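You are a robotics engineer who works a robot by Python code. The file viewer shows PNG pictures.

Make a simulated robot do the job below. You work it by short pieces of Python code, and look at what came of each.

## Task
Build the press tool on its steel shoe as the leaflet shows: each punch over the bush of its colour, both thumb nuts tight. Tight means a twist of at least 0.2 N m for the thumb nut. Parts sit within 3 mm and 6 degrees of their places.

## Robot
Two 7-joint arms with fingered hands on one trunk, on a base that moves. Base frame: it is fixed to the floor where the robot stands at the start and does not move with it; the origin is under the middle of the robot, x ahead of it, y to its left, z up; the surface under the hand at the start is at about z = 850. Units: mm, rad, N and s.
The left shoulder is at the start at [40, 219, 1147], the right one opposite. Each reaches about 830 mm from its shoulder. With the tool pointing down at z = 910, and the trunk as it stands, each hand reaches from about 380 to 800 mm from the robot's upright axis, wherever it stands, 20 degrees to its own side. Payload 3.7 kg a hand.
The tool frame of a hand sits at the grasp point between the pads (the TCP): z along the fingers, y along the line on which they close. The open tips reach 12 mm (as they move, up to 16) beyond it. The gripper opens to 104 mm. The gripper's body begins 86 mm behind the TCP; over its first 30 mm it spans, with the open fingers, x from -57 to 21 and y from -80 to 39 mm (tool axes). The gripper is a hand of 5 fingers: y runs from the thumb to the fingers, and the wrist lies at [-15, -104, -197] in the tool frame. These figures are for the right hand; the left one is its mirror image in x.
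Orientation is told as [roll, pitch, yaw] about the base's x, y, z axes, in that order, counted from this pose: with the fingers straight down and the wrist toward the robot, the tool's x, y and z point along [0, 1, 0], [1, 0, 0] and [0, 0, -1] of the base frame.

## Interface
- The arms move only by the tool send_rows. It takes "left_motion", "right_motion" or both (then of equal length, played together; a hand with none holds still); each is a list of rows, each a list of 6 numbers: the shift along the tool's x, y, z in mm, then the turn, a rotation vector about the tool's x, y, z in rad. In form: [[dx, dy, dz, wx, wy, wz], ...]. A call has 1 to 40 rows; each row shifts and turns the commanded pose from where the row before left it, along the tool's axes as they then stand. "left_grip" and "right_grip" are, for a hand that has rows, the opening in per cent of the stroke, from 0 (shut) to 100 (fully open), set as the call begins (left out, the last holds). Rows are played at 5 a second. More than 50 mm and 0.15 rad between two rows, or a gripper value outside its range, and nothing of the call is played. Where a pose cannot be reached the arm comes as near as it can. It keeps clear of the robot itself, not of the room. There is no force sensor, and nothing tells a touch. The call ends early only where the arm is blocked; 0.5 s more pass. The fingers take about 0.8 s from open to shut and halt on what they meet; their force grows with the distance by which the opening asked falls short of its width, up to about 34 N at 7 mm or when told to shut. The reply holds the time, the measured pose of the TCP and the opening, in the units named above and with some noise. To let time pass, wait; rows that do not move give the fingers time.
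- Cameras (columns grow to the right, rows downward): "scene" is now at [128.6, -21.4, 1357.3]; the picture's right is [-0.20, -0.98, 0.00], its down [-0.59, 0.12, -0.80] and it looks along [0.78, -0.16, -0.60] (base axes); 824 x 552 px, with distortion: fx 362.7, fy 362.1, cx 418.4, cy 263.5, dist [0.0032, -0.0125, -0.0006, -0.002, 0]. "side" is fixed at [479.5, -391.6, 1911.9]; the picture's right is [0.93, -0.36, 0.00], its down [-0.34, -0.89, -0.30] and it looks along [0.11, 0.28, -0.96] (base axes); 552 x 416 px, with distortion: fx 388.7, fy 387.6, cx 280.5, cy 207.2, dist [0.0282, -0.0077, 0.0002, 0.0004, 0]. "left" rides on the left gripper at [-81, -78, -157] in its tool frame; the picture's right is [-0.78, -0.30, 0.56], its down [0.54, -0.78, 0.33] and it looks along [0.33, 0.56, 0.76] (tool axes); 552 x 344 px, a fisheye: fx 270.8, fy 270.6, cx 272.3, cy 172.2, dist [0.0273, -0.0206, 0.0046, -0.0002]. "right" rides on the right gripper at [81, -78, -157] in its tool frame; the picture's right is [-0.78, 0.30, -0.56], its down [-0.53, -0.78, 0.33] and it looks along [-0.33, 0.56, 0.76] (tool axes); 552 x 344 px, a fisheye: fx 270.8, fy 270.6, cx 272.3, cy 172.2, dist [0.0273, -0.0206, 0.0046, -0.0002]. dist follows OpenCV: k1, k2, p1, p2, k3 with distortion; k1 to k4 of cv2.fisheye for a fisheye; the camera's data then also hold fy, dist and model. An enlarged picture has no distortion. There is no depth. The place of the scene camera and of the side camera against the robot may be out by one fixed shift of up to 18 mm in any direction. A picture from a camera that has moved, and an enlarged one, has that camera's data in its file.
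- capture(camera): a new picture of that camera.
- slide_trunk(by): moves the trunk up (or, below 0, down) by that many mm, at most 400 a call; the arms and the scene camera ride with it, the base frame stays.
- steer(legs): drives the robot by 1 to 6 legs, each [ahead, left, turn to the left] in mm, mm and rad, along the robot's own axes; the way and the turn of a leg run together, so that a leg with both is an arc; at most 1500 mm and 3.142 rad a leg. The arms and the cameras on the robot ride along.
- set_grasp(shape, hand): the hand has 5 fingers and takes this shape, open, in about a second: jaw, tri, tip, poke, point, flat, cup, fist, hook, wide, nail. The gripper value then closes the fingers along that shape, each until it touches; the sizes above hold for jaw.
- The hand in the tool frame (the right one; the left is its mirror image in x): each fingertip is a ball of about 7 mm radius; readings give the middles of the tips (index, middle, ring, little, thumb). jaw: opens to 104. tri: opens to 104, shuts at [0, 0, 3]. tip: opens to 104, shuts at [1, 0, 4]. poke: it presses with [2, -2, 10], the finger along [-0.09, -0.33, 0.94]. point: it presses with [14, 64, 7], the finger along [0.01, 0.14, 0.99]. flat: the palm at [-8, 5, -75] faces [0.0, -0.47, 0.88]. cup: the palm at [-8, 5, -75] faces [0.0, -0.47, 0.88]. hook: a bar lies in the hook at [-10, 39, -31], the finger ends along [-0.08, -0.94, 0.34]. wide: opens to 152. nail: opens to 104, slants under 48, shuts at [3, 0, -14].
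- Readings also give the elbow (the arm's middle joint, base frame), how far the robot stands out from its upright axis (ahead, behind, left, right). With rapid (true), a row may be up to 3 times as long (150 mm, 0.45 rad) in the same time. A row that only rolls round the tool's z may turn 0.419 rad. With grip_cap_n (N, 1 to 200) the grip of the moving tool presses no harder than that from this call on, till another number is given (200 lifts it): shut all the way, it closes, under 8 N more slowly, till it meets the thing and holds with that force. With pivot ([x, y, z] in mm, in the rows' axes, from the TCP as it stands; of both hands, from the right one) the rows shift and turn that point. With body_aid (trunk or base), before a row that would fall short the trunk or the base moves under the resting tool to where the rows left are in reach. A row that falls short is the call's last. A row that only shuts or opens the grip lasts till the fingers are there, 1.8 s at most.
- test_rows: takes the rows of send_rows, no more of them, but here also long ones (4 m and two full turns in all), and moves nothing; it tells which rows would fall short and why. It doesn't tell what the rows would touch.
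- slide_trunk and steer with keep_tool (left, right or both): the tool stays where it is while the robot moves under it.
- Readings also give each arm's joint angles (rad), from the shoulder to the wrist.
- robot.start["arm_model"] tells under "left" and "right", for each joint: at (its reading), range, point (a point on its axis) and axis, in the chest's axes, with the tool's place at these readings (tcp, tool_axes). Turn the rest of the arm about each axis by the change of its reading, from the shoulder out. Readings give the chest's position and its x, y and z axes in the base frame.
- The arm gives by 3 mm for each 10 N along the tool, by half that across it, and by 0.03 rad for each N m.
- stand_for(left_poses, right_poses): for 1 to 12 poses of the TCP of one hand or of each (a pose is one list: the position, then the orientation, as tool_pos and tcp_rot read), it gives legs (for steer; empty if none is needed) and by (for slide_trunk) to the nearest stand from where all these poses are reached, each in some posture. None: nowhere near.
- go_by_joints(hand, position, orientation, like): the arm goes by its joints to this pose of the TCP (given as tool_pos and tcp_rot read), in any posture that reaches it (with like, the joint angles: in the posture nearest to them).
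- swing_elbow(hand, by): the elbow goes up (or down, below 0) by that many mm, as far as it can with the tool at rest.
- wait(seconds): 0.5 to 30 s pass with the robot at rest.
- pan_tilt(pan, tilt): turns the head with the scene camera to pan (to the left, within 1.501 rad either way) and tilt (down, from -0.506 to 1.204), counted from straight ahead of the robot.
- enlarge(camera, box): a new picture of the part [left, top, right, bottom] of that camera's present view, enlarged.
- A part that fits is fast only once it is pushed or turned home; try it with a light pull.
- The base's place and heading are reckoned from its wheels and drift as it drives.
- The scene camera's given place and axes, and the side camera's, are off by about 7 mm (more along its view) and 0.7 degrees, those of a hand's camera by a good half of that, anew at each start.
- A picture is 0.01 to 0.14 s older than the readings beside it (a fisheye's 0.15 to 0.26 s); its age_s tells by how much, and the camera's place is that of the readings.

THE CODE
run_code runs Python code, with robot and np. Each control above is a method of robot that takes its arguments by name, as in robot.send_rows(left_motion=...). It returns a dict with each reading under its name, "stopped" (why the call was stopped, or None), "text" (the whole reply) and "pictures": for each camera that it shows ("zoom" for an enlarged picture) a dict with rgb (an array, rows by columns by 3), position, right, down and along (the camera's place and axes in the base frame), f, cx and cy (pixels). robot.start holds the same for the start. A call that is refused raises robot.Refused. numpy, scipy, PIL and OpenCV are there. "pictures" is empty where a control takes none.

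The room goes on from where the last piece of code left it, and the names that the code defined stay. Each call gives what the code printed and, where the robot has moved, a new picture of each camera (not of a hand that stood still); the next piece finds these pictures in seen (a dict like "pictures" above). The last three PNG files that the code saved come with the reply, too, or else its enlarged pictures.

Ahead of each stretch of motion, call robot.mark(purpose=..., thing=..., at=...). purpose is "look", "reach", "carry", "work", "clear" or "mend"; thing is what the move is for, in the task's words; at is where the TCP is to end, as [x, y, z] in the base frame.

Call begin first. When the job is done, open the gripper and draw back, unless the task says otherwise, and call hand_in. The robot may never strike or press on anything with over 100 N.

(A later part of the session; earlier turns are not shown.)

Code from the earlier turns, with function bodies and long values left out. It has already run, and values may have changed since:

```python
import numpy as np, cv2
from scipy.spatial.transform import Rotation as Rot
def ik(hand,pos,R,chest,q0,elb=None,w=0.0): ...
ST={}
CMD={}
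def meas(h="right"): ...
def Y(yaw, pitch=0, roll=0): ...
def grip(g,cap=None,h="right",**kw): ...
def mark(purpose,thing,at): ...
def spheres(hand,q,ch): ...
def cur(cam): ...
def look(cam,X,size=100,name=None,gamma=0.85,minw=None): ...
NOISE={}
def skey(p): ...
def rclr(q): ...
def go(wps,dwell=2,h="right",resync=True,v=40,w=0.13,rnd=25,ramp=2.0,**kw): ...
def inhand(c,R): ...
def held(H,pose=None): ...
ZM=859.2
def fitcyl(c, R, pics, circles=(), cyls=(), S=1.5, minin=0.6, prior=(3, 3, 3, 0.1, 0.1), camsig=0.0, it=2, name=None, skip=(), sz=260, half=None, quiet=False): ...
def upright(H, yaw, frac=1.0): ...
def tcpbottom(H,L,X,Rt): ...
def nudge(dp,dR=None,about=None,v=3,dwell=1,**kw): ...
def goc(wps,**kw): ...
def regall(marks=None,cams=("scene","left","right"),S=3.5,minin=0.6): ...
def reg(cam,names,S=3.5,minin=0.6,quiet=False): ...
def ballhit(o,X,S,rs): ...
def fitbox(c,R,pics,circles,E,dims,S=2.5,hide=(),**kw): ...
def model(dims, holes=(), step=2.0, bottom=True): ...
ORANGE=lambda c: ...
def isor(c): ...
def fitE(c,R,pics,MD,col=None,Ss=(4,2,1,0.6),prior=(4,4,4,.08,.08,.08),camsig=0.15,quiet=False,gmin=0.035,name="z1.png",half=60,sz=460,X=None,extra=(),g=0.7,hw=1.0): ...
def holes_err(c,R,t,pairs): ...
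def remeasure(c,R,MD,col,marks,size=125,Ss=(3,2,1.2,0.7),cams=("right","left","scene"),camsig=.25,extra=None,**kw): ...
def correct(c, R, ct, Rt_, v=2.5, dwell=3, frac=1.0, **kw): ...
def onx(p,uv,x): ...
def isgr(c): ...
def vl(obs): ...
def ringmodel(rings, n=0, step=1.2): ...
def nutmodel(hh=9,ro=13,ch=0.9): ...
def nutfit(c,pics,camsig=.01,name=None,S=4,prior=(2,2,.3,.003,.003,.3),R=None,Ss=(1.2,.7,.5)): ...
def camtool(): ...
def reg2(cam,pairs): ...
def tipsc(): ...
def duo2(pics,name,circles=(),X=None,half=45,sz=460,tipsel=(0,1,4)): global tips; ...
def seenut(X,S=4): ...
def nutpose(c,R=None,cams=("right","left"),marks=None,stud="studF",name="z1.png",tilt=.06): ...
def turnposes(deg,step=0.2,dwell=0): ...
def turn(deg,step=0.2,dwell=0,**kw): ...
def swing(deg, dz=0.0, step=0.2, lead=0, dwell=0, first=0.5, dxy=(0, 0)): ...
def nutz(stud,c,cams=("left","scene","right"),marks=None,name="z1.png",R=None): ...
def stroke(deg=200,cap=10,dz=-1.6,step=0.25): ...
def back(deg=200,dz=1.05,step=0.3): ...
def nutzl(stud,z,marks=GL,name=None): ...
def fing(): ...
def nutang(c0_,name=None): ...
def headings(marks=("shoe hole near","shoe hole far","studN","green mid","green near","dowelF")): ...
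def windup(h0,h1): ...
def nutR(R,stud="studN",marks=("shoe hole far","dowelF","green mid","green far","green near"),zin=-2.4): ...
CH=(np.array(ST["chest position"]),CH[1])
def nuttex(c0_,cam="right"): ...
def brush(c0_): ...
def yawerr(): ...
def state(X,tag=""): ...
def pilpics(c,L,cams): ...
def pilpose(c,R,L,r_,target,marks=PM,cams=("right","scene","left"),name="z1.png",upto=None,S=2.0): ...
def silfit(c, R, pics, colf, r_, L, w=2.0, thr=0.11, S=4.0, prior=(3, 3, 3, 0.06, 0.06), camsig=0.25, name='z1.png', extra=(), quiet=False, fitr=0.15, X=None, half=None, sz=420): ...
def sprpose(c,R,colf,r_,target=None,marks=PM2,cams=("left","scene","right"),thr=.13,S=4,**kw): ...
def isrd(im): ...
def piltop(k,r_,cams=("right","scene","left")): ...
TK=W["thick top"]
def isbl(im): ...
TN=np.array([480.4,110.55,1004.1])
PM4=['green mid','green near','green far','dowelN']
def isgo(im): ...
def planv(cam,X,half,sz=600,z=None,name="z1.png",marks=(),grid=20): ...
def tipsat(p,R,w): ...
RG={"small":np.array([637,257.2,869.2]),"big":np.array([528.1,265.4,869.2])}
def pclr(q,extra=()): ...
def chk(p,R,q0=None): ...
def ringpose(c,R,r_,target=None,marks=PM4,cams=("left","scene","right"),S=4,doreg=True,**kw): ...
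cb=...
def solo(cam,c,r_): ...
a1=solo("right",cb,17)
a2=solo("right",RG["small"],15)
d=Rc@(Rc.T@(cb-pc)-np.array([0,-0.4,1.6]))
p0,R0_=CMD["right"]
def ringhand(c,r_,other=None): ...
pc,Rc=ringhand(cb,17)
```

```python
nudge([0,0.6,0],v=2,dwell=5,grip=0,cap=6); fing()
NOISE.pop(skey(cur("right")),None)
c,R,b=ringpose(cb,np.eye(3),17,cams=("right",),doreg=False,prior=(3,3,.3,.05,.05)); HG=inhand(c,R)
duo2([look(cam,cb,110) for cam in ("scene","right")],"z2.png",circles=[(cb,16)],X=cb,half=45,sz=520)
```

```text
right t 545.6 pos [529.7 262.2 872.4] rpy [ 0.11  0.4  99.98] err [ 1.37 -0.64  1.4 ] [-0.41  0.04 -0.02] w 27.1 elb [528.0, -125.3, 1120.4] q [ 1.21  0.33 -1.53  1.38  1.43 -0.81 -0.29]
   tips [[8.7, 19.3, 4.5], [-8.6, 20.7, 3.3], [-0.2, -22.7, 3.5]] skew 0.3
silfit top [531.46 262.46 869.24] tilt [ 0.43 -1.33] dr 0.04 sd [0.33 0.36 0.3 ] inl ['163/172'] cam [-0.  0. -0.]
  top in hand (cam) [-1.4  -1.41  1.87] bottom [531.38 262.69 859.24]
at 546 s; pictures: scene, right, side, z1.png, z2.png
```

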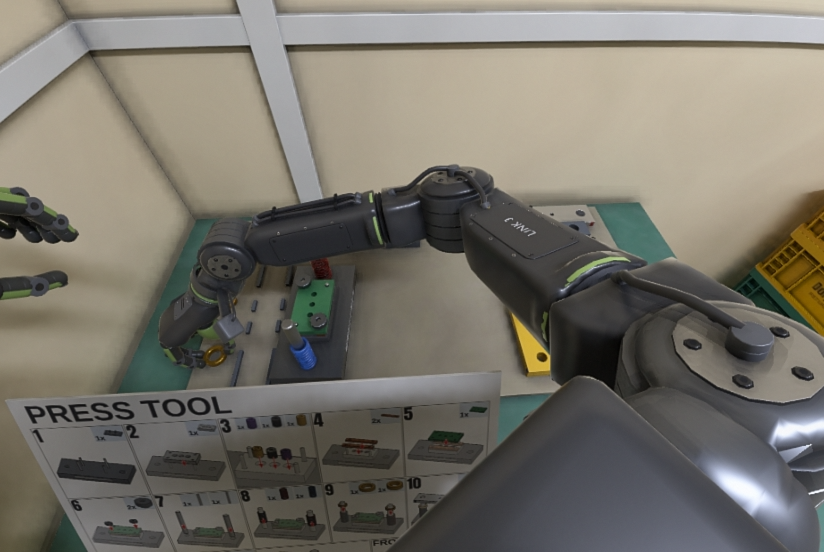

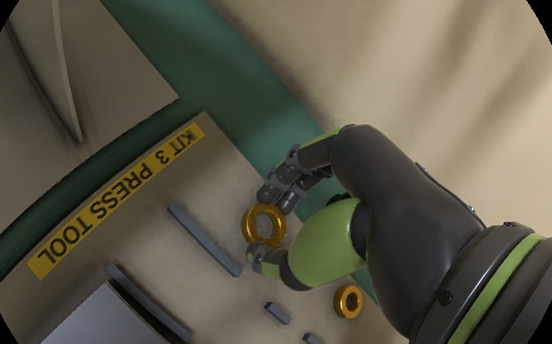

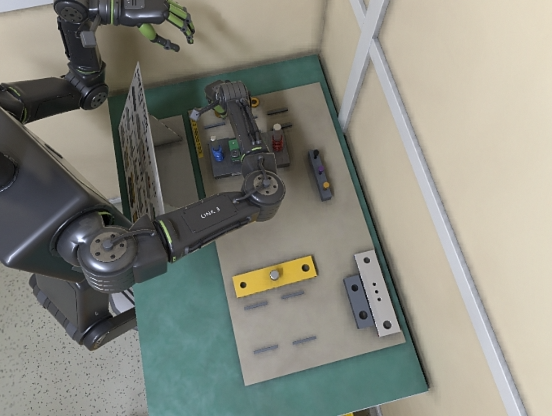

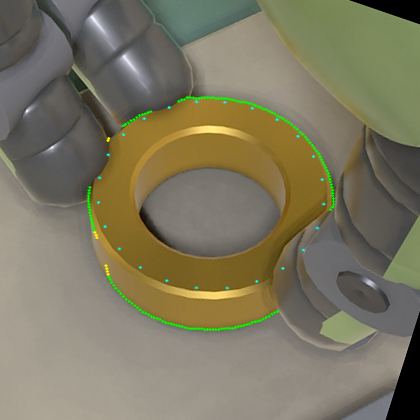

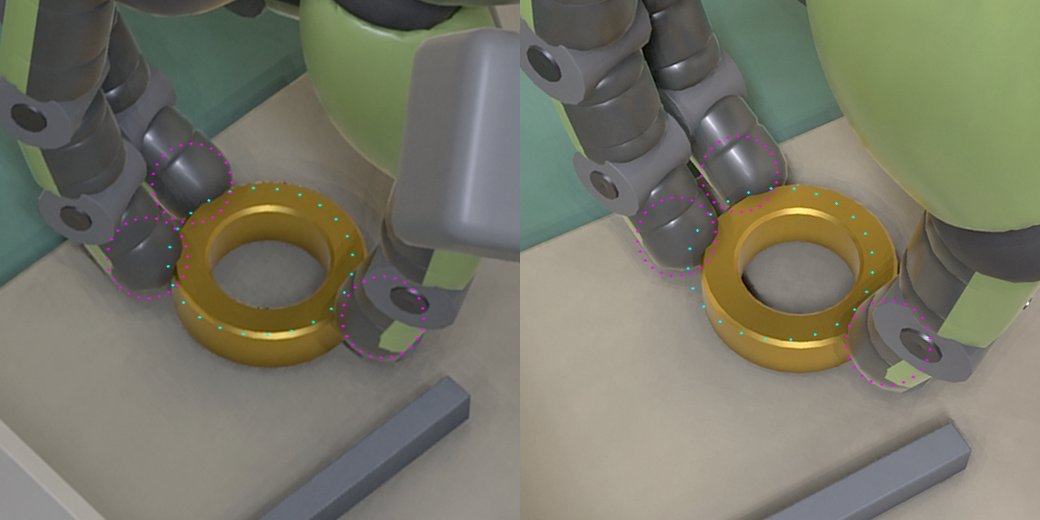

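```python
mark("carry","big gold ring",np.array([647,80,956.]))
p0,R0_=CMD["right"]
goc([(p0+[0,0,30],R0_)],v=10,dwell=3); fing()
NOISE.pop(skey(cur("right")),None); reg("scene",PM4[:3]+["thin top"])
c,R=held(HG); c,R,b=ringpose(c,R,17,cams=("right","scene"),doreg=False,camsig=.8)
```

```text
right t 547.3 pos [527.2 262.5 901.5] rpy [ 0.11  0.29 99.98] err [-1.13 -0.34  0.5 ] [-0.3   0.06 -0.02] w 27.1 elb [535.4, -127.7, 1128.6] q [ 1.26  0.35 -1.51  1.44  1.43 -0.86 -0.25]
   tips [[8.7, 19.3, 4.5], [-8.6, 20.7, 3.3], [-0.2, -22.7, 3.5]] skew 0.3
reg scene [ 0.1 -0.1  0.  -0.4  1.1 -0.1] green mid:0.04 green near:0.07 green far:0.02 thin top:0.05
silfit top [527.91 261.58 899.67] tilt [ 1.66 -1.46] dr -0.12 sd [0.79 0.78 1.18] inl ['168/177', '163/177'] cam [ 0.2  0.2  0.  -0.2 -0.2 -0.1]
  top in hand (cam) [-0.47 -2.16  0.59] bottom [527.62 261.84 889.67]
at 547 s; pictures: scene, right, side, z1.png
```

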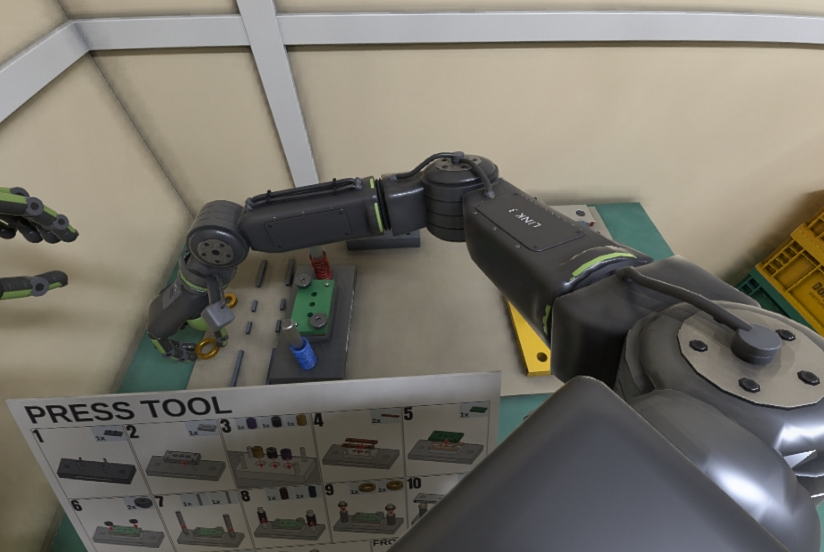

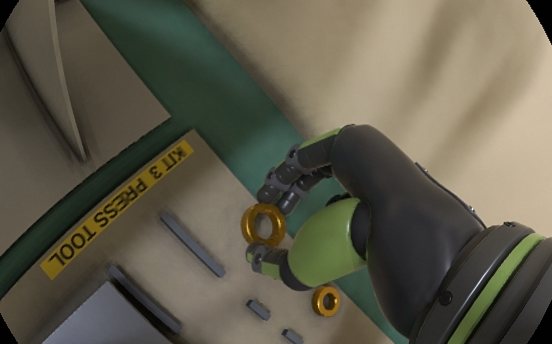

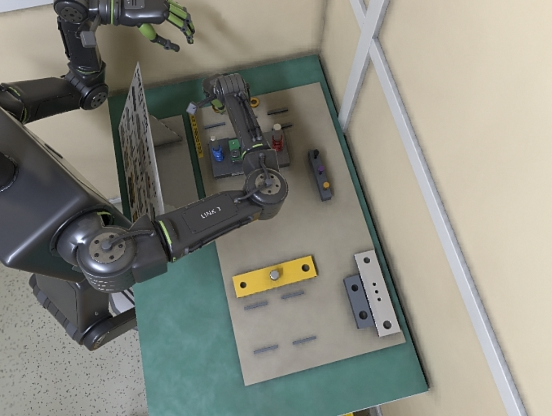

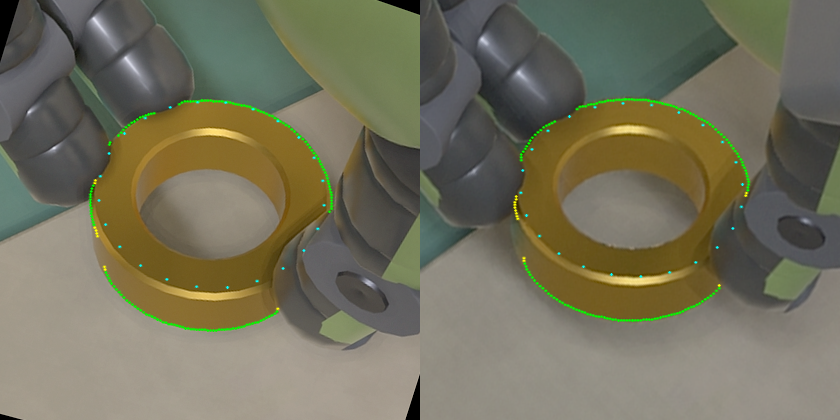

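```python
HG=inhand(c,R); HG=(np.array([-.8,-1.3,1.8]),HG[1])
def lclr(q):
    S,r_,_,_=spheres("right",q,CH); S2,r2,_,_=spheres("left",np.array(ST["left_joint angles"]),CH)
    D=np.linalg.norm(S[:,None]-S2[None],axis=-1)-r_[:,None]-r2[None]; return round(D.min())
def chkpath(path,n=4,extra=()):
    q=np.array(ST["right_joint angles"]); a=meas(); worst=None
    for b_ in path:
        rows=[]
        for s in np.linspace(0,1,n+1)[1:]:
            p_=a[0]+(b_[0]-a[0])*s; R_=Rot.from_rotvec(Rot.from_matrix(b_[1]@a[1].T).as_rotvec()*s).as_matrix()@a[1]
            o=ik("right",p_,R_,CH,q); q=o[0]; rows.append(list(rclr(q)[:2])+pclr(q,extra)+[lclr(q),-round(float(o[1]),2)])
        print(np.round(b_[0]),"leaflet,wall,thin,thick,..,left,ik",np.min(rows,0),np.round(q,2)); a=b_
Rt=upright(HG,80,frac=.5)
path=[(np.array([590,200,965.]),Y(92)),(np.array([628,140,1040.]),Y(84)),(tcpbottom(HG,10,TK+[0,0,26],Rt),Rt),(tcpbottom(HG,10,TK+[0,0,9],Rt),Rt)]
chkpath(path)
```

```text
[590. 200. 965.] leaflet,wall,thin,thick,..,left,ik [ 55. 178.  54.  56.  78.  -0.] [ 1.33  0.55 -1.45  1.53  1.5  -0.92 -0.22]
[ 628.  140. 1040.] leaflet,wall,thin,thick,..,left,ik [ 77. 147.  97.  19. 112.  -0.] [ 1.44  0.73 -1.39  1.62  1.57 -1.03 -0.14]
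[ 647.   81. 1042.] leaflet,wall,thin,thick,..,left,ik [ 92. 130. 136.  28. 131.  -0.] [ 1.44  0.89 -1.38  1.69  1.58 -1.05 -0.16]
[ 647.   81. 1025.] leaflet,wall,thin,thick,..,left,ik [ 96. 130. 155.  26. 173.  -0.] [ 1.41  0.89 -1.39  1.69  1.56 -1.02 -0.17]
at 547 s; pictures: none, as the robot has not moved
```

```python
path[1]=(np.array([622,148,1046.]),Y(84))
go(path,v=28,rnd=16,dwell=4); fing()
c,R=held(HG); c,R,b=ringpose(c,R,17,TK,marks=PM4+["thin top"]); HG=inhand(c,R)
```

```text
right t 551.6 pos [ 647.2   82.2 1022.1] rpy [-0.34  1.09 80.16] err [ 0.6   0.99 -2.67] [-0.03  0.3   0.16] w 26.9 elb [533.6, -291.8, 1201.5] q [ 1.45  0.89 -1.4   1.68  1.59 -1.04 -0.17]
   tips [[8.7, 19.3, 4.5], [-8.6, 20.7, 3.3], [-0.2, -21.8, 3.2]] skew 0.3
reg left [-0.7 -1.4  0.2  1.4 -2.7 -0.9] green mid:0.06 green near:0.05 green far:0.02 thin top:0.02
reg scene [ 0.5  0.1  0.2  0.3  0.3 -0.7] green mid:0.03 green near:0.06 green far:0.08 thin top:0.05
reg right [ 1.8 -0.7 -1.1 -0.9 -0.5  1.1] green mid:0.08 green near:0.22 green far:0.07 thin top:0.04 dowelN:0.20
silfit top [ 649.12   81.97 1020.78] tilt [-0.64 -1.46] dr -0.11 sd [0.36 0.18 0.35] inl ['140/157', '146/177', '166/171'] cam [-0.1  0.1 -0.1  0.2 -0.1  0.2 -0.1  0.1 -0.1]
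  top in hand (cam) [-0.53 -1.29  1.56] bottom [ 649.23   82.23 1010.78] ('minus target', array([2.13, 2.28, 6.78]))
at 552 s; pictures: scene, right, side, z1.png
```

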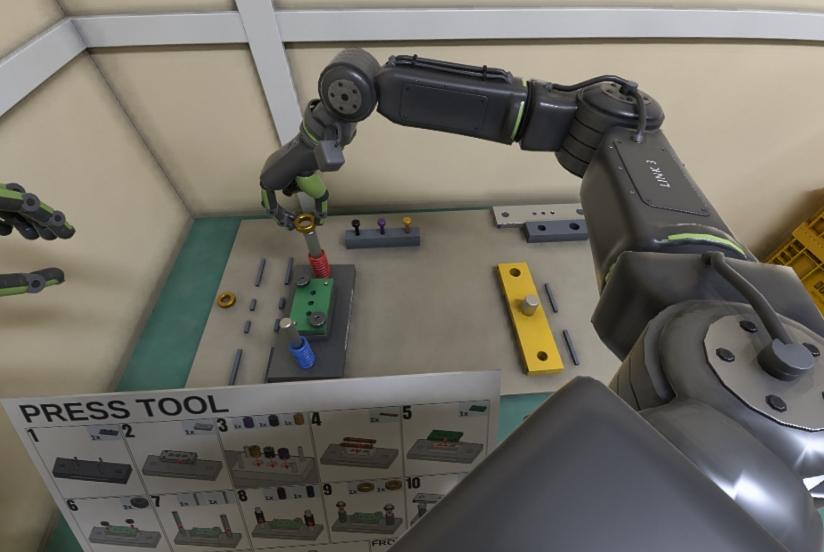

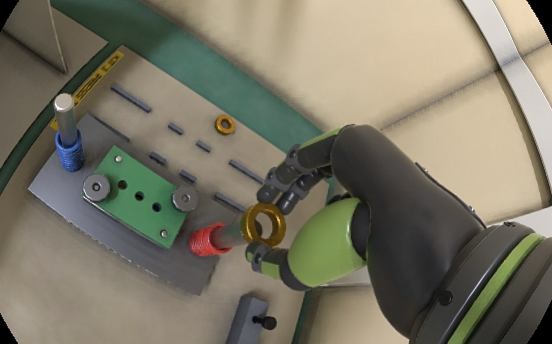

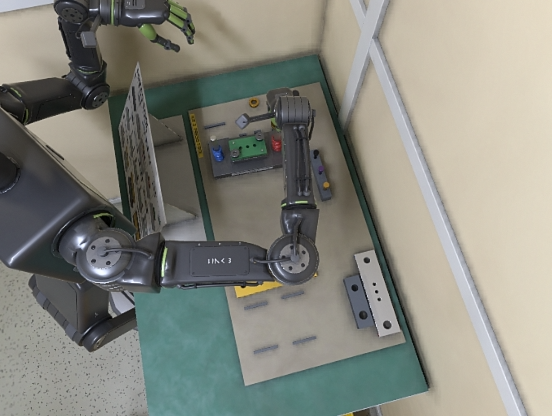

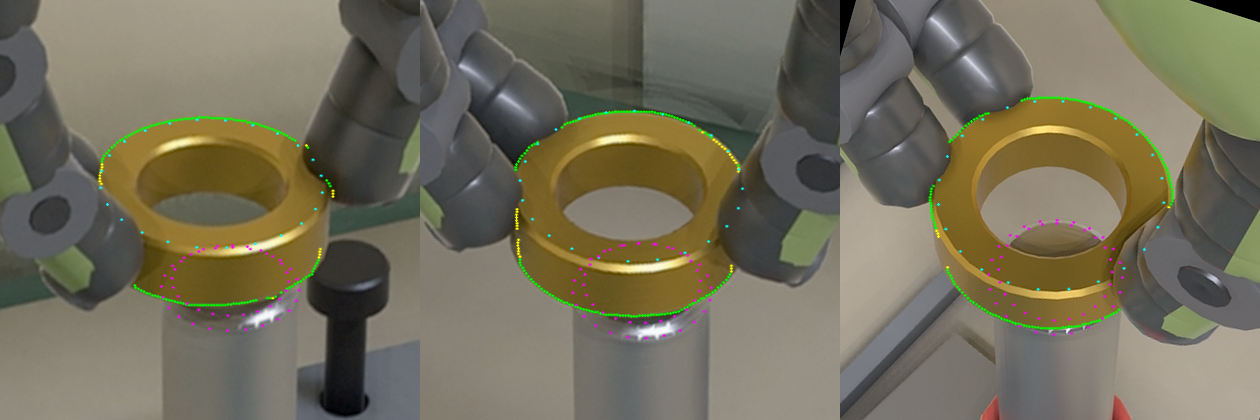

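```python
def pilaxis(T_,r_,cams=("left","scene","right"),z0=-42,z1=-8):
    X=T_.copy(); pics=[p_ for p_ in (look(cam,T_+[0,0,(z0+z1)/2],80) for cam in cams) if p_ is not None]; zm=(z0+z1)/2
    for S_ in (2.5,.8): X,_=fitcyl(X,np.eye(3),pics,[],[(z0,zm,r_),(zm,z1,r_)],S=S_,prior=(2,2,.05,.003,.003),camsig=.3,quiet=True)
    print("  pillar",X); return X
X=pilaxis(TK,10); e=b-X; print(e)
nudge([-e[0]*.8,-e[1]*.8,-(e[2]-1.8)],v=2.5,dwell=3)
c,R=held(HG); c,R,b=ringpose(c,R,17,TK,marks=PM4+["thin top"]); HG=inhand(c,R); X=pilaxis(TK,10); e=b-X; print(e)
```

```text
pillar [ 647.22   79.87 1004.  ]
[2.01 2.36 6.78]
right t 553.1 pos [ 644.9   80.2 1019.3] rpy [-0.34  1.09 80.16] err [-0.09  0.87 -0.48] [-0.03  0.3   0.16] w 26.9 elb [529.0, -294.1, 1195.2] q [ 1.44  0.9  -1.4   1.7   1.59 -1.03 -0.17]
reg left [-0.4 -1.   0.4  1.9 -3.  -1. ] green mid:0.05 green near:0.07 green far:0.03 thin top:0.04
reg scene [ 0.6  0.2  0.2  0.2  0.2 -0.1] green mid:0.04 green near:0.07 green far:0.06 dowelN:1.06 thin top:0.09
reg right [ 0.4 -0.3 -0.8 -1.2 -1.   0.9] green mid:0.12 green near:0.19 green far:0.11 dowelN:0.12 thin top:0.05
silfit top [ 646.9    78.74 1016.54] tilt [-0.14 -1.56] dr -0.08 sd [0.35 0.18 0.36] inl ['136/161', '159/179', '167/175'] cam [-0.   0.  -0.1  0.1 -0.2  0.1 -0.1  0.1 -0. ]
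  top in hand (cam) [-0.94 -1.03  1.42] bottom [ 646.92   79.01 1006.54] ('minus target', array([-0.18, -0.94,  2.54]))
  pillar [ 647.28   79.84 1004.  ]
[-0.36 -0.83  2.54]
at 553 s; pictures: scene, right, side, z1.png
```

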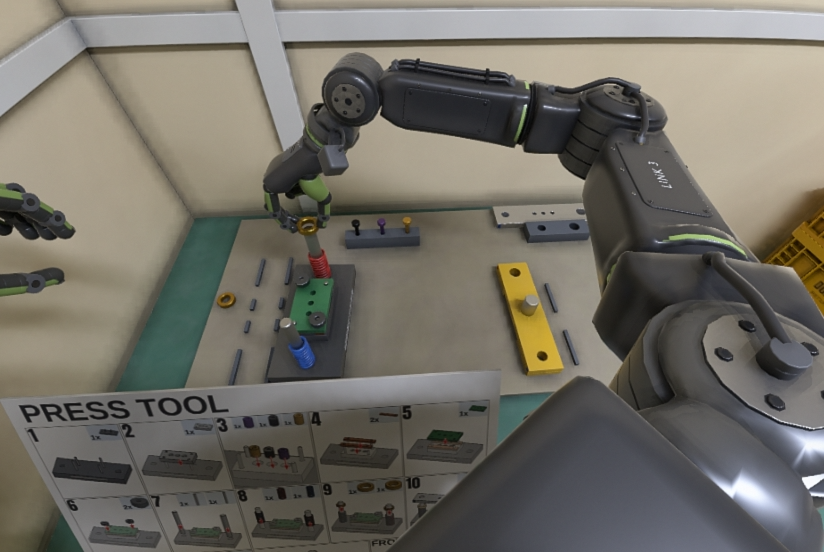

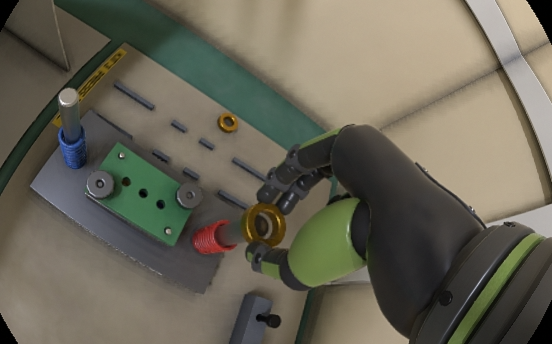

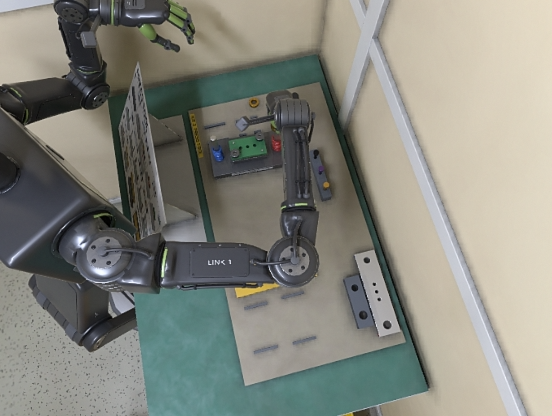

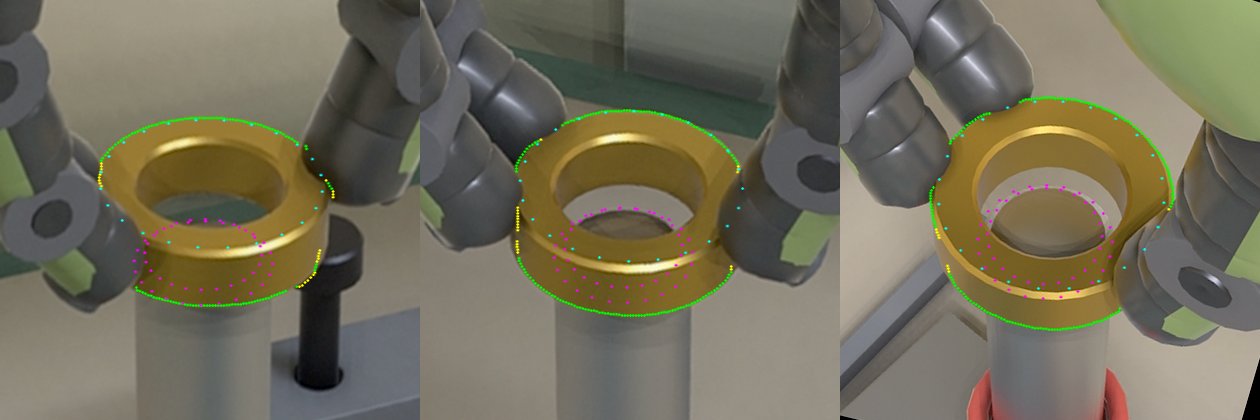

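```python
p0,R0_=CMD["right"]
goc([(p0+[.2,.6,-2],R0_),(p0+[.2,.6,-18],R0_)],v=3.5,rnd=1,ramp=1,dwell=3); fing()
c,R=held(HG); c,R,b=ringpose(c,R,17,TK,marks=PM4+["thin top"]); HG=inhand(c,R); X=pilaxis(TK,10,z0=-50,z1=-25); e=b-X; print(e)
```

```text
right t 555.2 pos [ 647.8   81.3 1000.6] rpy [-0.34  1.09 80.16] err [ 2.61  1.37 -1.18] [-0.03  0.3   0.16] w 26.9 elb [529.9, -292.9, 1188.3] q [ 1.41  0.89 -1.4   1.69  1.57 -1.   -0.17]
   tips [[8.7, 19.3, 4.5], [-8.6, 20.7, 3.3], [-0.2, -21.8, 3.2]] skew 0.3
reg left [-0.4 -0.9  0.5  2.6 -2.8 -1.1] green mid:0.05 green near:0.08 green far:0.04 thin top:0.05
reg scene [ 0.7  0.2  0.2  0.5  0.3 -0.1] green mid:0.03 green near:0.07 green far:0.05 dowelN:1.04 thin top:0.10
reg right [ 1.4 -0.8 -0.4 -0.8  0.1  1.2] green mid:0.09 green near:0.17 green far:0.15 thin top:0.04 dowelN:0.13
silfit top [647.61  80.46 998.88] tilt [-0.19 -1.7 ] dr -0.12 sd [0.36 0.18 0.38] inl ['113/129', '160/180', '165/170'] cam [-0.   0.1 -0.1  0.2 -0.1  0.2 -0.1  0.1 -0.1]
  top in hand (cam) [-0.25 -1.53  1.81] bottom [647.65  80.76 988.88] ('minus target', array([  0.55,   0.81, -15.12]))
  pillar [ 647.29   80.28 1004.  ]
[  0.35   0.48 -15.12]
at 555 s; pictures: scene, right, side, z1.png
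```

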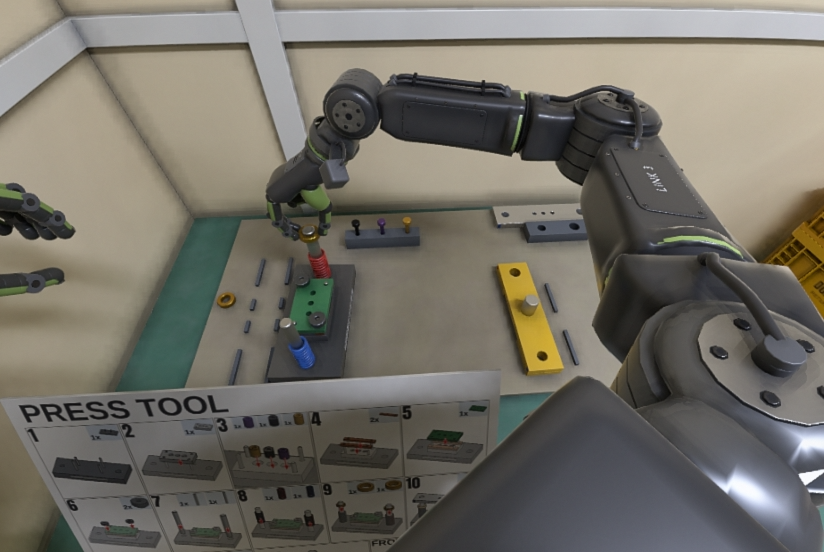

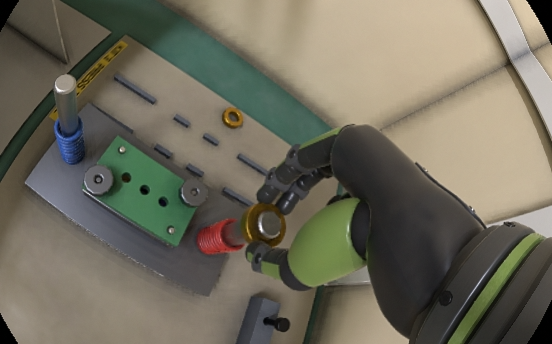

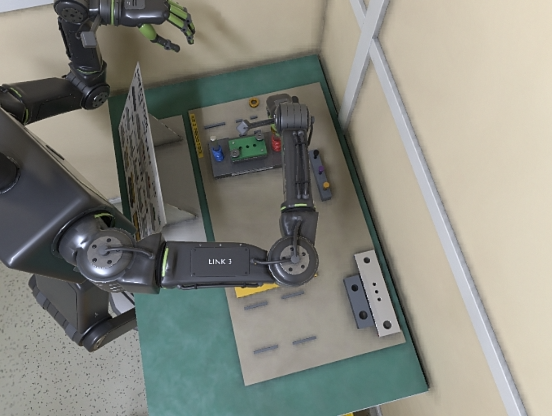

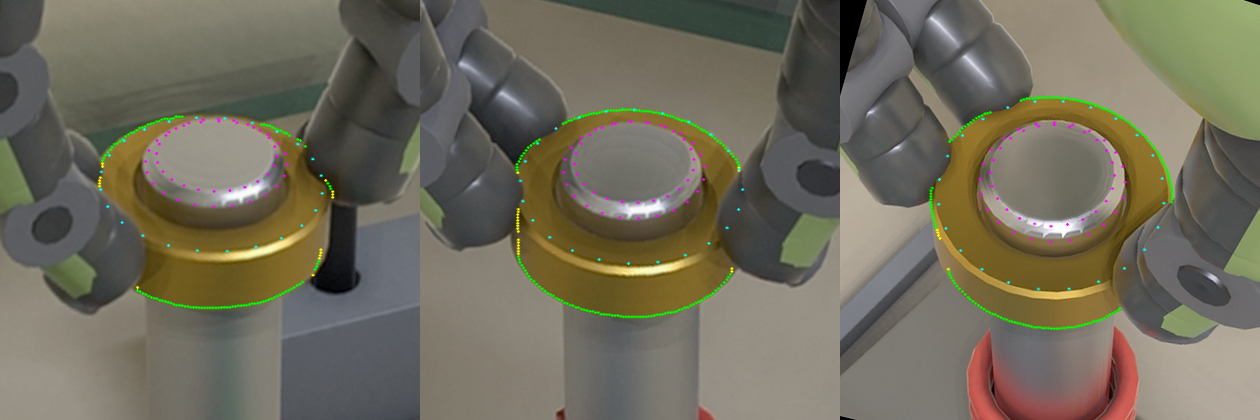

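```python
nudge([-.5,-.6,-(b[2]-944.3-.3)],v=8,dwell=2)
p,R_=meas()
mark("clear","big gold ring",p+[0,0,75])
grip(38,20)
Rk=Y(82); cs=np.array([637,256.6,869.2]); tk=np.array([637,256.6,ZM+11.7])
mark("reach","small gold ring",tk)
path=[(p+[0,0,85],R_),(np.array([640,205,1015.]),Rk),(tk+[0,0,70],Rk),(tk+[0,0,22],Rk)]
chkpath(path)
go(path,v=34,rnd=15,dwell=3); fing()
regall(PM4[:3]+["thin top"],cams=("scene","left"))
cs,_=silfit(cs,np.eye(3),[look(cam,cs,70) for cam in ("scene",)],isgo,15,10,w=1.2,thr=.2,S=3,prior=(3,3,.05,.001,.001),camsig=.01,name="z2.png")
pc,Rc=ringhand(cs,15)
duo2([look(cam,cs,110) for cam in ("scene","left","right")],"z1.png",circles=[(cs,14)],X=cs+[0,0,8],half=45,sz=420)
```

```text
right t 557.1 pos [644.4  80.7 956.5] rpy [-0.34  1.09 80.16] err [-0.29  1.37 -1.  ] [-0.03  0.3   0.16] w 26.9 elb [529.7, -293.4, 1176.6] q [ 1.33  0.89 -1.45  1.68  1.52 -0.91 -0.19]
right t 558.4 pos [644.4  80.9 956.6] rpy [-0.34  1.09 80.16] err [-0.29  1.57 -0.9 ] [-0.03  0.3   0.16] w 39.4 elb [529.7, -293.4, 1176.6] q [ 1.33  0.89 -1.45  1.68  1.52 -0.91 -0.19]
[ 644.   81. 1042.] leaflet,wall,thin,thick,..,left,ik [ 94. 131. 140.   8. 171.  -0.] [ 1.45  0.89 -1.4   1.7   1.6  -1.04 -0.16]
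[ 640.  205. 1015.] leaflet,wall,thin,thick,..,left,ik [ 78. 135. 133.  13.  89.  -0.] [ 1.44  0.53 -1.44  1.41  1.52 -0.97 -0.12]
[637. 257. 941.] leaflet,wall,thin,thick,..,left,ik [ 57. 149. 106.  58.  78.  -0.] [ 1.33  0.35 -1.48  1.19  1.46 -0.85 -0.17]
[637. 257. 893.] leaflet,wall,thin,thick,..,left,ik [ 49. 157.  77.  46.  91.  -0.] [ 1.25  0.32 -1.5   1.11  1.45 -0.78 -0.23]
right t 562.6 pos [639.  255.1 893.8] rpy [-0.06  0.   81.53] err [ 2.  -1.5  0.9] [-0.01 -0.06 -0.47] w 39.4 elb [536.0, -125.2, 1135.3] q [ 1.28  0.34 -1.5   1.15  1.45 -0.79 -0.19]
   tips [[8.1, 27.3, 4.2], [-9.3, 27.1, 4.3], [-0.2, -27.4, 3.3]] skew -0.4
reg scene [-0.1  0.3 -0.6  0.6  1.7 -0.3] green mid:0.04 green near:0.08 green far:0.07 thin top:0.16
reg left [ 0.4 -1.3  0.5 -2.6  0.8 -0.1] green mid:0.03 green near:0.03 green far:0.02 thin top:0.07
silfit top [637.74 256.25 869.2 ] tilt [0. 0.] dr -0.15 sd [0.1  0.1  0.05] inl ['180/192'] cam [-0.  0.  0.]
reg2 [ 0.3 -1.8  0.4  1.1  0.2  0. ] [0.12]
[639.99 256.87 892.8 ] [639.  255.1 893.8] top in hand [ 2.15 -0.96 23.6 ]
at 563 s; pictures: scene, right, side, z2.png, z1.png
```

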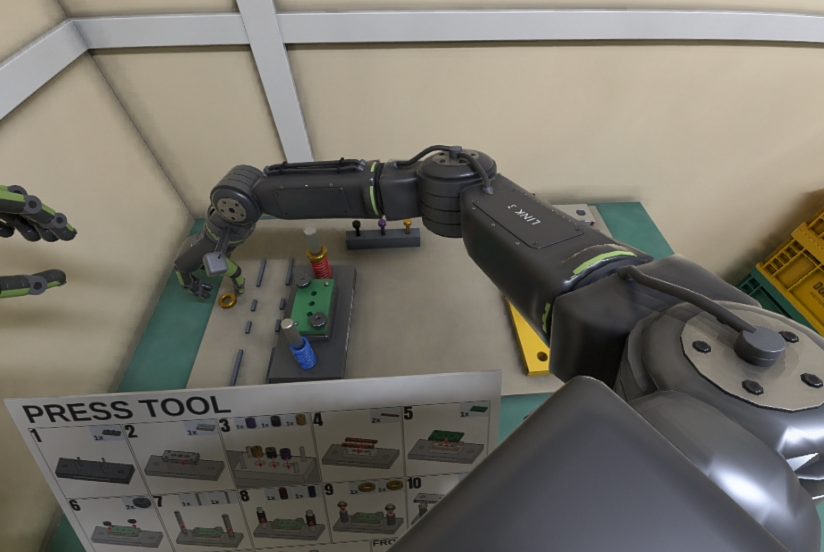

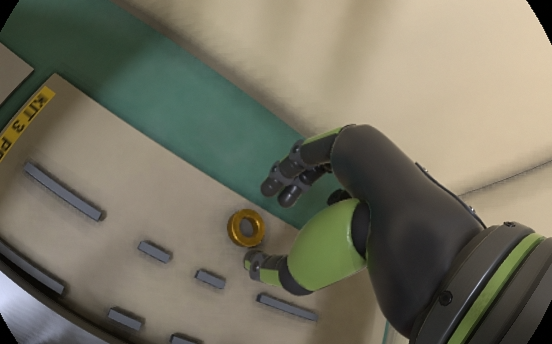

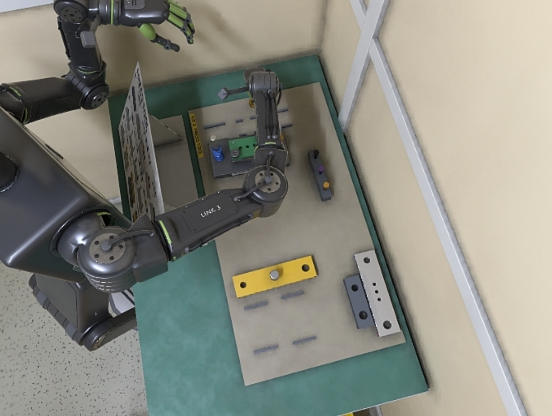

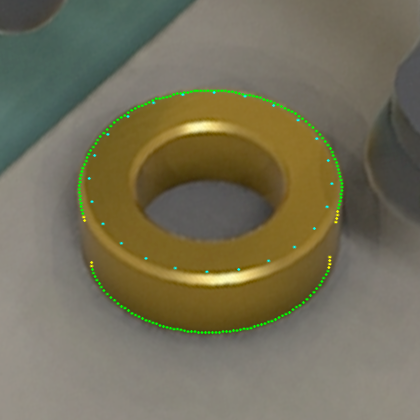

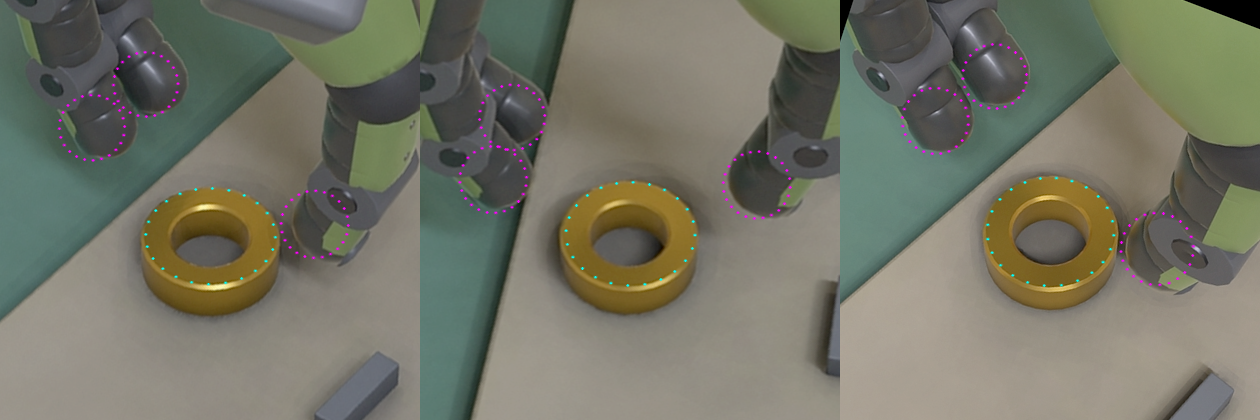

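```python
d=Rc@(Rc.T@(cs-pc)-np.array([-0.3,-0.8,1.4])); d[:2]*=.85; print(d)
p0,R0_=CMD["right"]
goc([(p0+[d[0],d[1],-8],R0_),(p0+d+[0,0,0.3],R0_)],v=4.5,rnd=2,ramp=1,dwell=3)
pc,Rc=ringhand(cs,15); fing()
regall(PM4[:3]+["thin top"],cams=("scene","left"))
duo2([look(cam,cs,110) for cam in ("scene","left","right")],"z1.png",circles=[(cs,14)],X=cs,half=45,sz=420)
```

```text
[ -2.06   0.19 -22.2 ]
right t 564.5 pos [637.3 256.6 871.7] rpy [-0.06  0.   81.53] err [ 2.36 -0.19  0.7 ] [-0.01 -0.06 -0.47] w 39.4 elb [530.5, -123.5, 1127.1] q [ 1.24  0.32 -1.5   1.11  1.43 -0.76 -0.21]
reg2 [ 1.1 -0.2  0.1  0.1  0.6 -0.1] [0.07]
[637.86 257.44 870.98] [637.3 256.6 871.7] top in hand [-0.06 -1.19  1.77]
   tips [[8.1, 27.3, 4.2], [-9.3, 27.1, 4.3], [-0.2, -27.4, 3.3]] skew -0.4
reg scene [-0.1 -0.5 -0.  -0.8  1.6  0.3] green mid:0.08 green near:0.09 green far:0.04 thin top:0.18
reg left [ 0.4 -1.2  0.5 -2.5  0.8 -0.2] green mid:0.03 green near:0.04 green far:0.02 thin top:0.06
at 565 s; pictures: scene, right, side, z1.png
```

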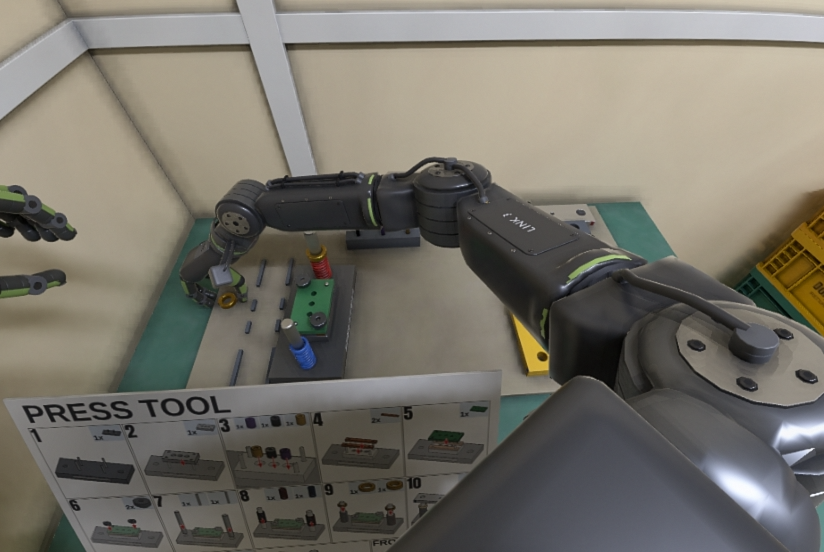

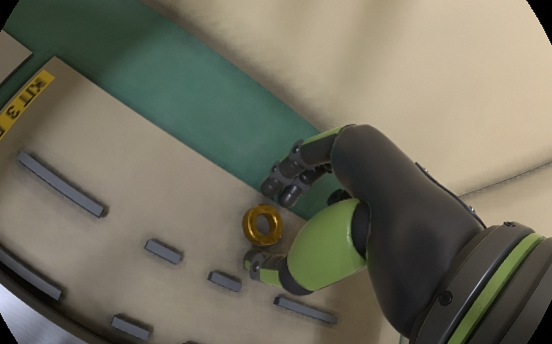

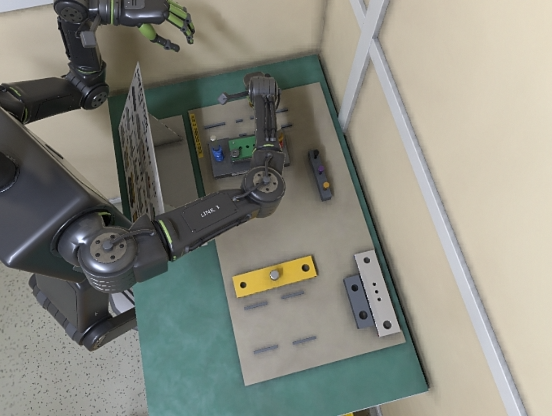

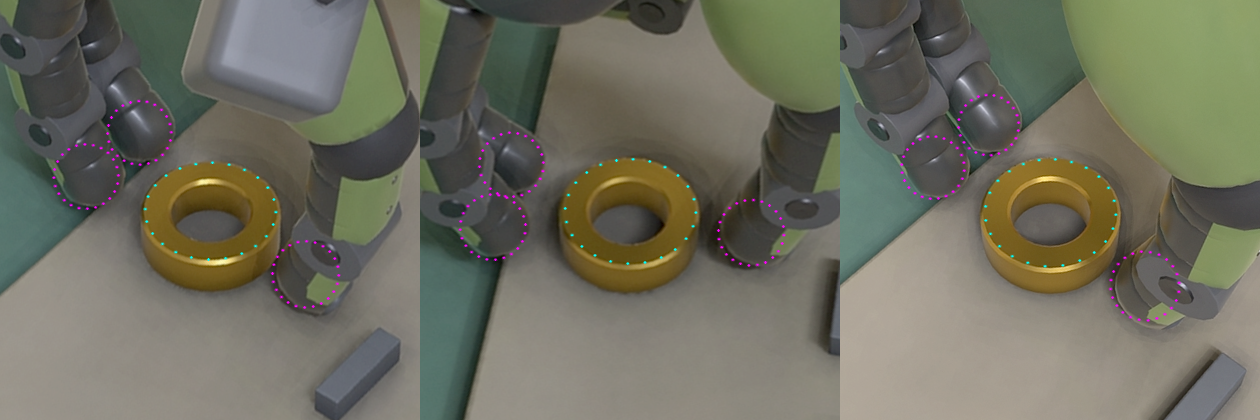

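```python
nudge([0,0,-0.4],v=2,dwell=5,grip=0,cap=6); fing()
NOISE.pop(skey(cur("right")),None)
c,R,b=ringpose(cs,np.eye(3),15,cams=("right",),doreg=False,prior=(3,3,.3,.05,.05)); HG=inhand(c,R)
Rt=upright(HG,94,frac=.3)
path=[(meas()[0]+[0,0,35],meas()[1]),(np.array([575,185,975.]),Y(88)),(np.array([520,135,1045.]),Y(92)),(tcpbottom(HG,10,TN+[0,0,26],Rt),Rt),(tcpbottom(HG,10,TN+[0,0,9],Rt),Rt)]
chkpath(path)
```

```text
right t 566.9 pos [637.2 256.5 871.5] rpy [-0.06  0.   81.53] err [ 2.26 -0.29  0.9 ] [-0.01 -0.06 -0.47] w 20.5 elb [530.5, -123.5, 1127.1] q [ 1.24  0.32 -1.5   1.11  1.43 -0.76 -0.21]
   tips [[8.7, 16.6, 4.1], [-8.3, 16.5, 3.9], [0.0, -21.0, 3.1]] skew 0.3
silfit top [636.45 254.34 869.16] tilt [0.09 0.3 ] dr -0.04 sd [0.36 0.34 0.3 ] inl ['142/148'] cam [0. 0. 0.]
  top in hand (cam) [ 0.03 -2.59  0.92] bottom [636.44 254.29 859.16] 
[637. 256. 906.] leaflet,wall,thin,thick,..,left,ik [ 47. 157.  72.  36. 103.  -0.] [ 1.27  0.33 -1.5   1.14  1.44 -0.8  -0.19]
[575. 185. 975.] leaflet,wall,thin,thick,..,left,ik [ 59. 168.  70.  60. 102.  -0.] [ 1.36  0.62 -1.49  1.67  1.42 -0.9  -0.04]
[ 520.  135. 1045.] leaflet,wall,thin,thick,..,left,ik [ 83. 185.  44.  71.  90.  -0.] [ 1.47  0.79 -1.43  1.98  1.5  -1.02  0.06]
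[ 481.  113. 1042.] leaflet,wall,thin,thick,..,left,ik [ 80. 186.  37. 119.  96.  -0.] [ 1.46  0.85 -1.43  2.15  1.46 -1.01  0.14]
[ 481.  113. 1025.] leaflet,wall,thin,thick,..,left,ik [ 67. 189.  29. 138. 105.  -0.] [ 1.42  0.85 -1.45  2.15  1.41 -0.99  0.13]
at 567 s; pictures: scene, right, side, z1.png
```

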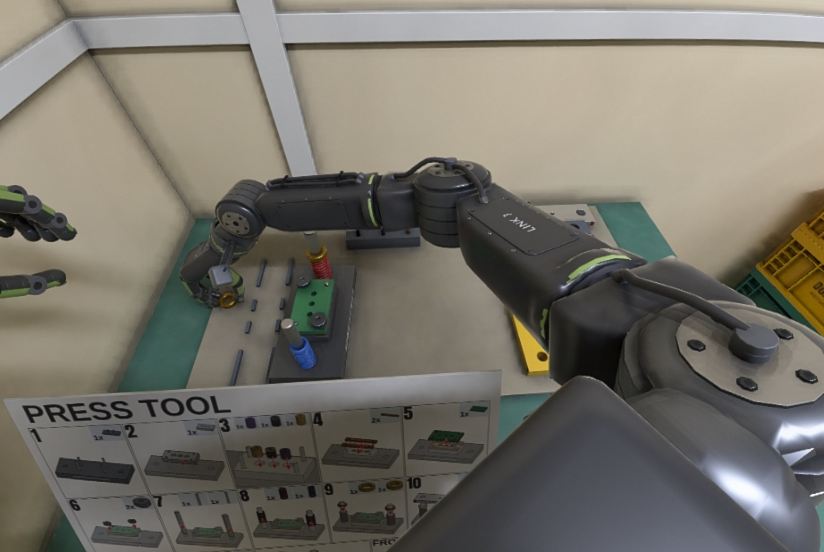

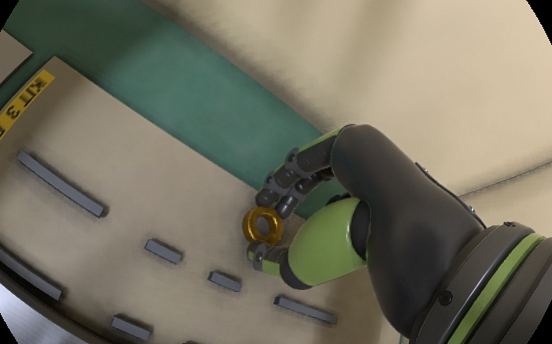

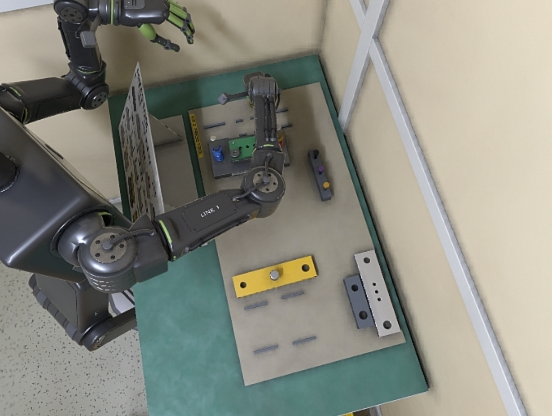

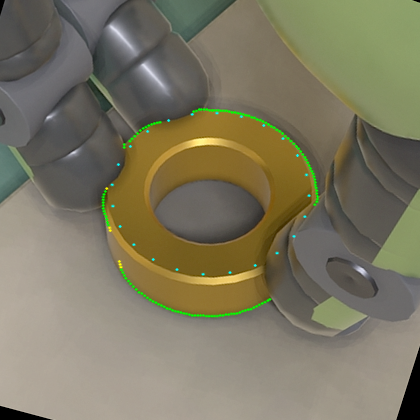

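```python
mark("carry","small gold ring",np.array([480.4,110.5,956.]))
go(path,v=28,rnd=16,dwell=4); fing()
c,R=held(HG); c,R,b=ringpose(c,R,15,TN,marks=PM4[:3]+["thick top"],cams=("scene","right")); 
reg("scene",PM4[:3]); reg("left",PM4)
c,R,b=ringpose(c,R,15,TN,doreg=False); HG=inhand(c,R); X=pilaxis(TN,8); e=b-X; print(e)
```

```text
right t 570.6 pos [ 481.   109.  1023.9] rpy [-0.06 -0.17 94.42] err [ 0.32 -3.85 -1.55] [ 0.08 -0.02  0.42] w 19.0 elb [533.4, -284.2, 1197.6] q [ 1.43  0.86 -1.42  2.16  1.44 -1.01  0.12]
   tips [[8.3, 16.0, 4.0], [-9.2, 16.4, 4.3], [0.0, -21.0, 3.1]] skew -0.7
reg scene [ 0.2 -0.   0.1  0.1  1.  -0.2] green near:0.02 green far:0.02 green mid:0.02
reg right [ 0.3 -1.1 -1.   0.7  0.1 -1.4] green mid:0.03 green near:0.08 green far:0.05 thick top:0.02
silfit top [ 480.63  108.48 1022.4 ] tilt [-0.   -1.52] dr -0.13 sd [0.56 0.41 0.92] inl ['136/157', '141/143'] cam [ 0. -0.  0. -0.  0. -0.]
  top in hand (cam) [ 0.4  -2.91  1.65] bottom [ 480.63  108.74 1012.41] ('minus target', array([ 0.23, -1.81,  8.31]))
reg scene [ 0.3 -0.   0.1  0.1  1.  -0.2] green near:0.03 green far:0.02 green mid:0.02
reg left [-0.4 -1.1  0.7  1.1 -0.9 -0.5] dowelN:0.01
silfit top [ 480.97  108.65 1021.93] tilt [ 0.32 -1.89] dr -0.09 sd [0.29 0.21 0.39] inl ['85/112', '136/152', '143/144'] cam [ 0.  -0.   0.   0.   0.   0.1 -0.   0.  -0.1]
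  top in hand (cam) [ 0.05 -2.76  2.13] bottom [ 480.91  108.98 1011.93] ('minus target', array([ 0.51, -1.57,  7.83]))
  pillar [ 480.53  110.66 1004.1 ]
[ 0.38 -1.68  7.83]
at 571 s; pictures: scene, right, side, z1.png
```

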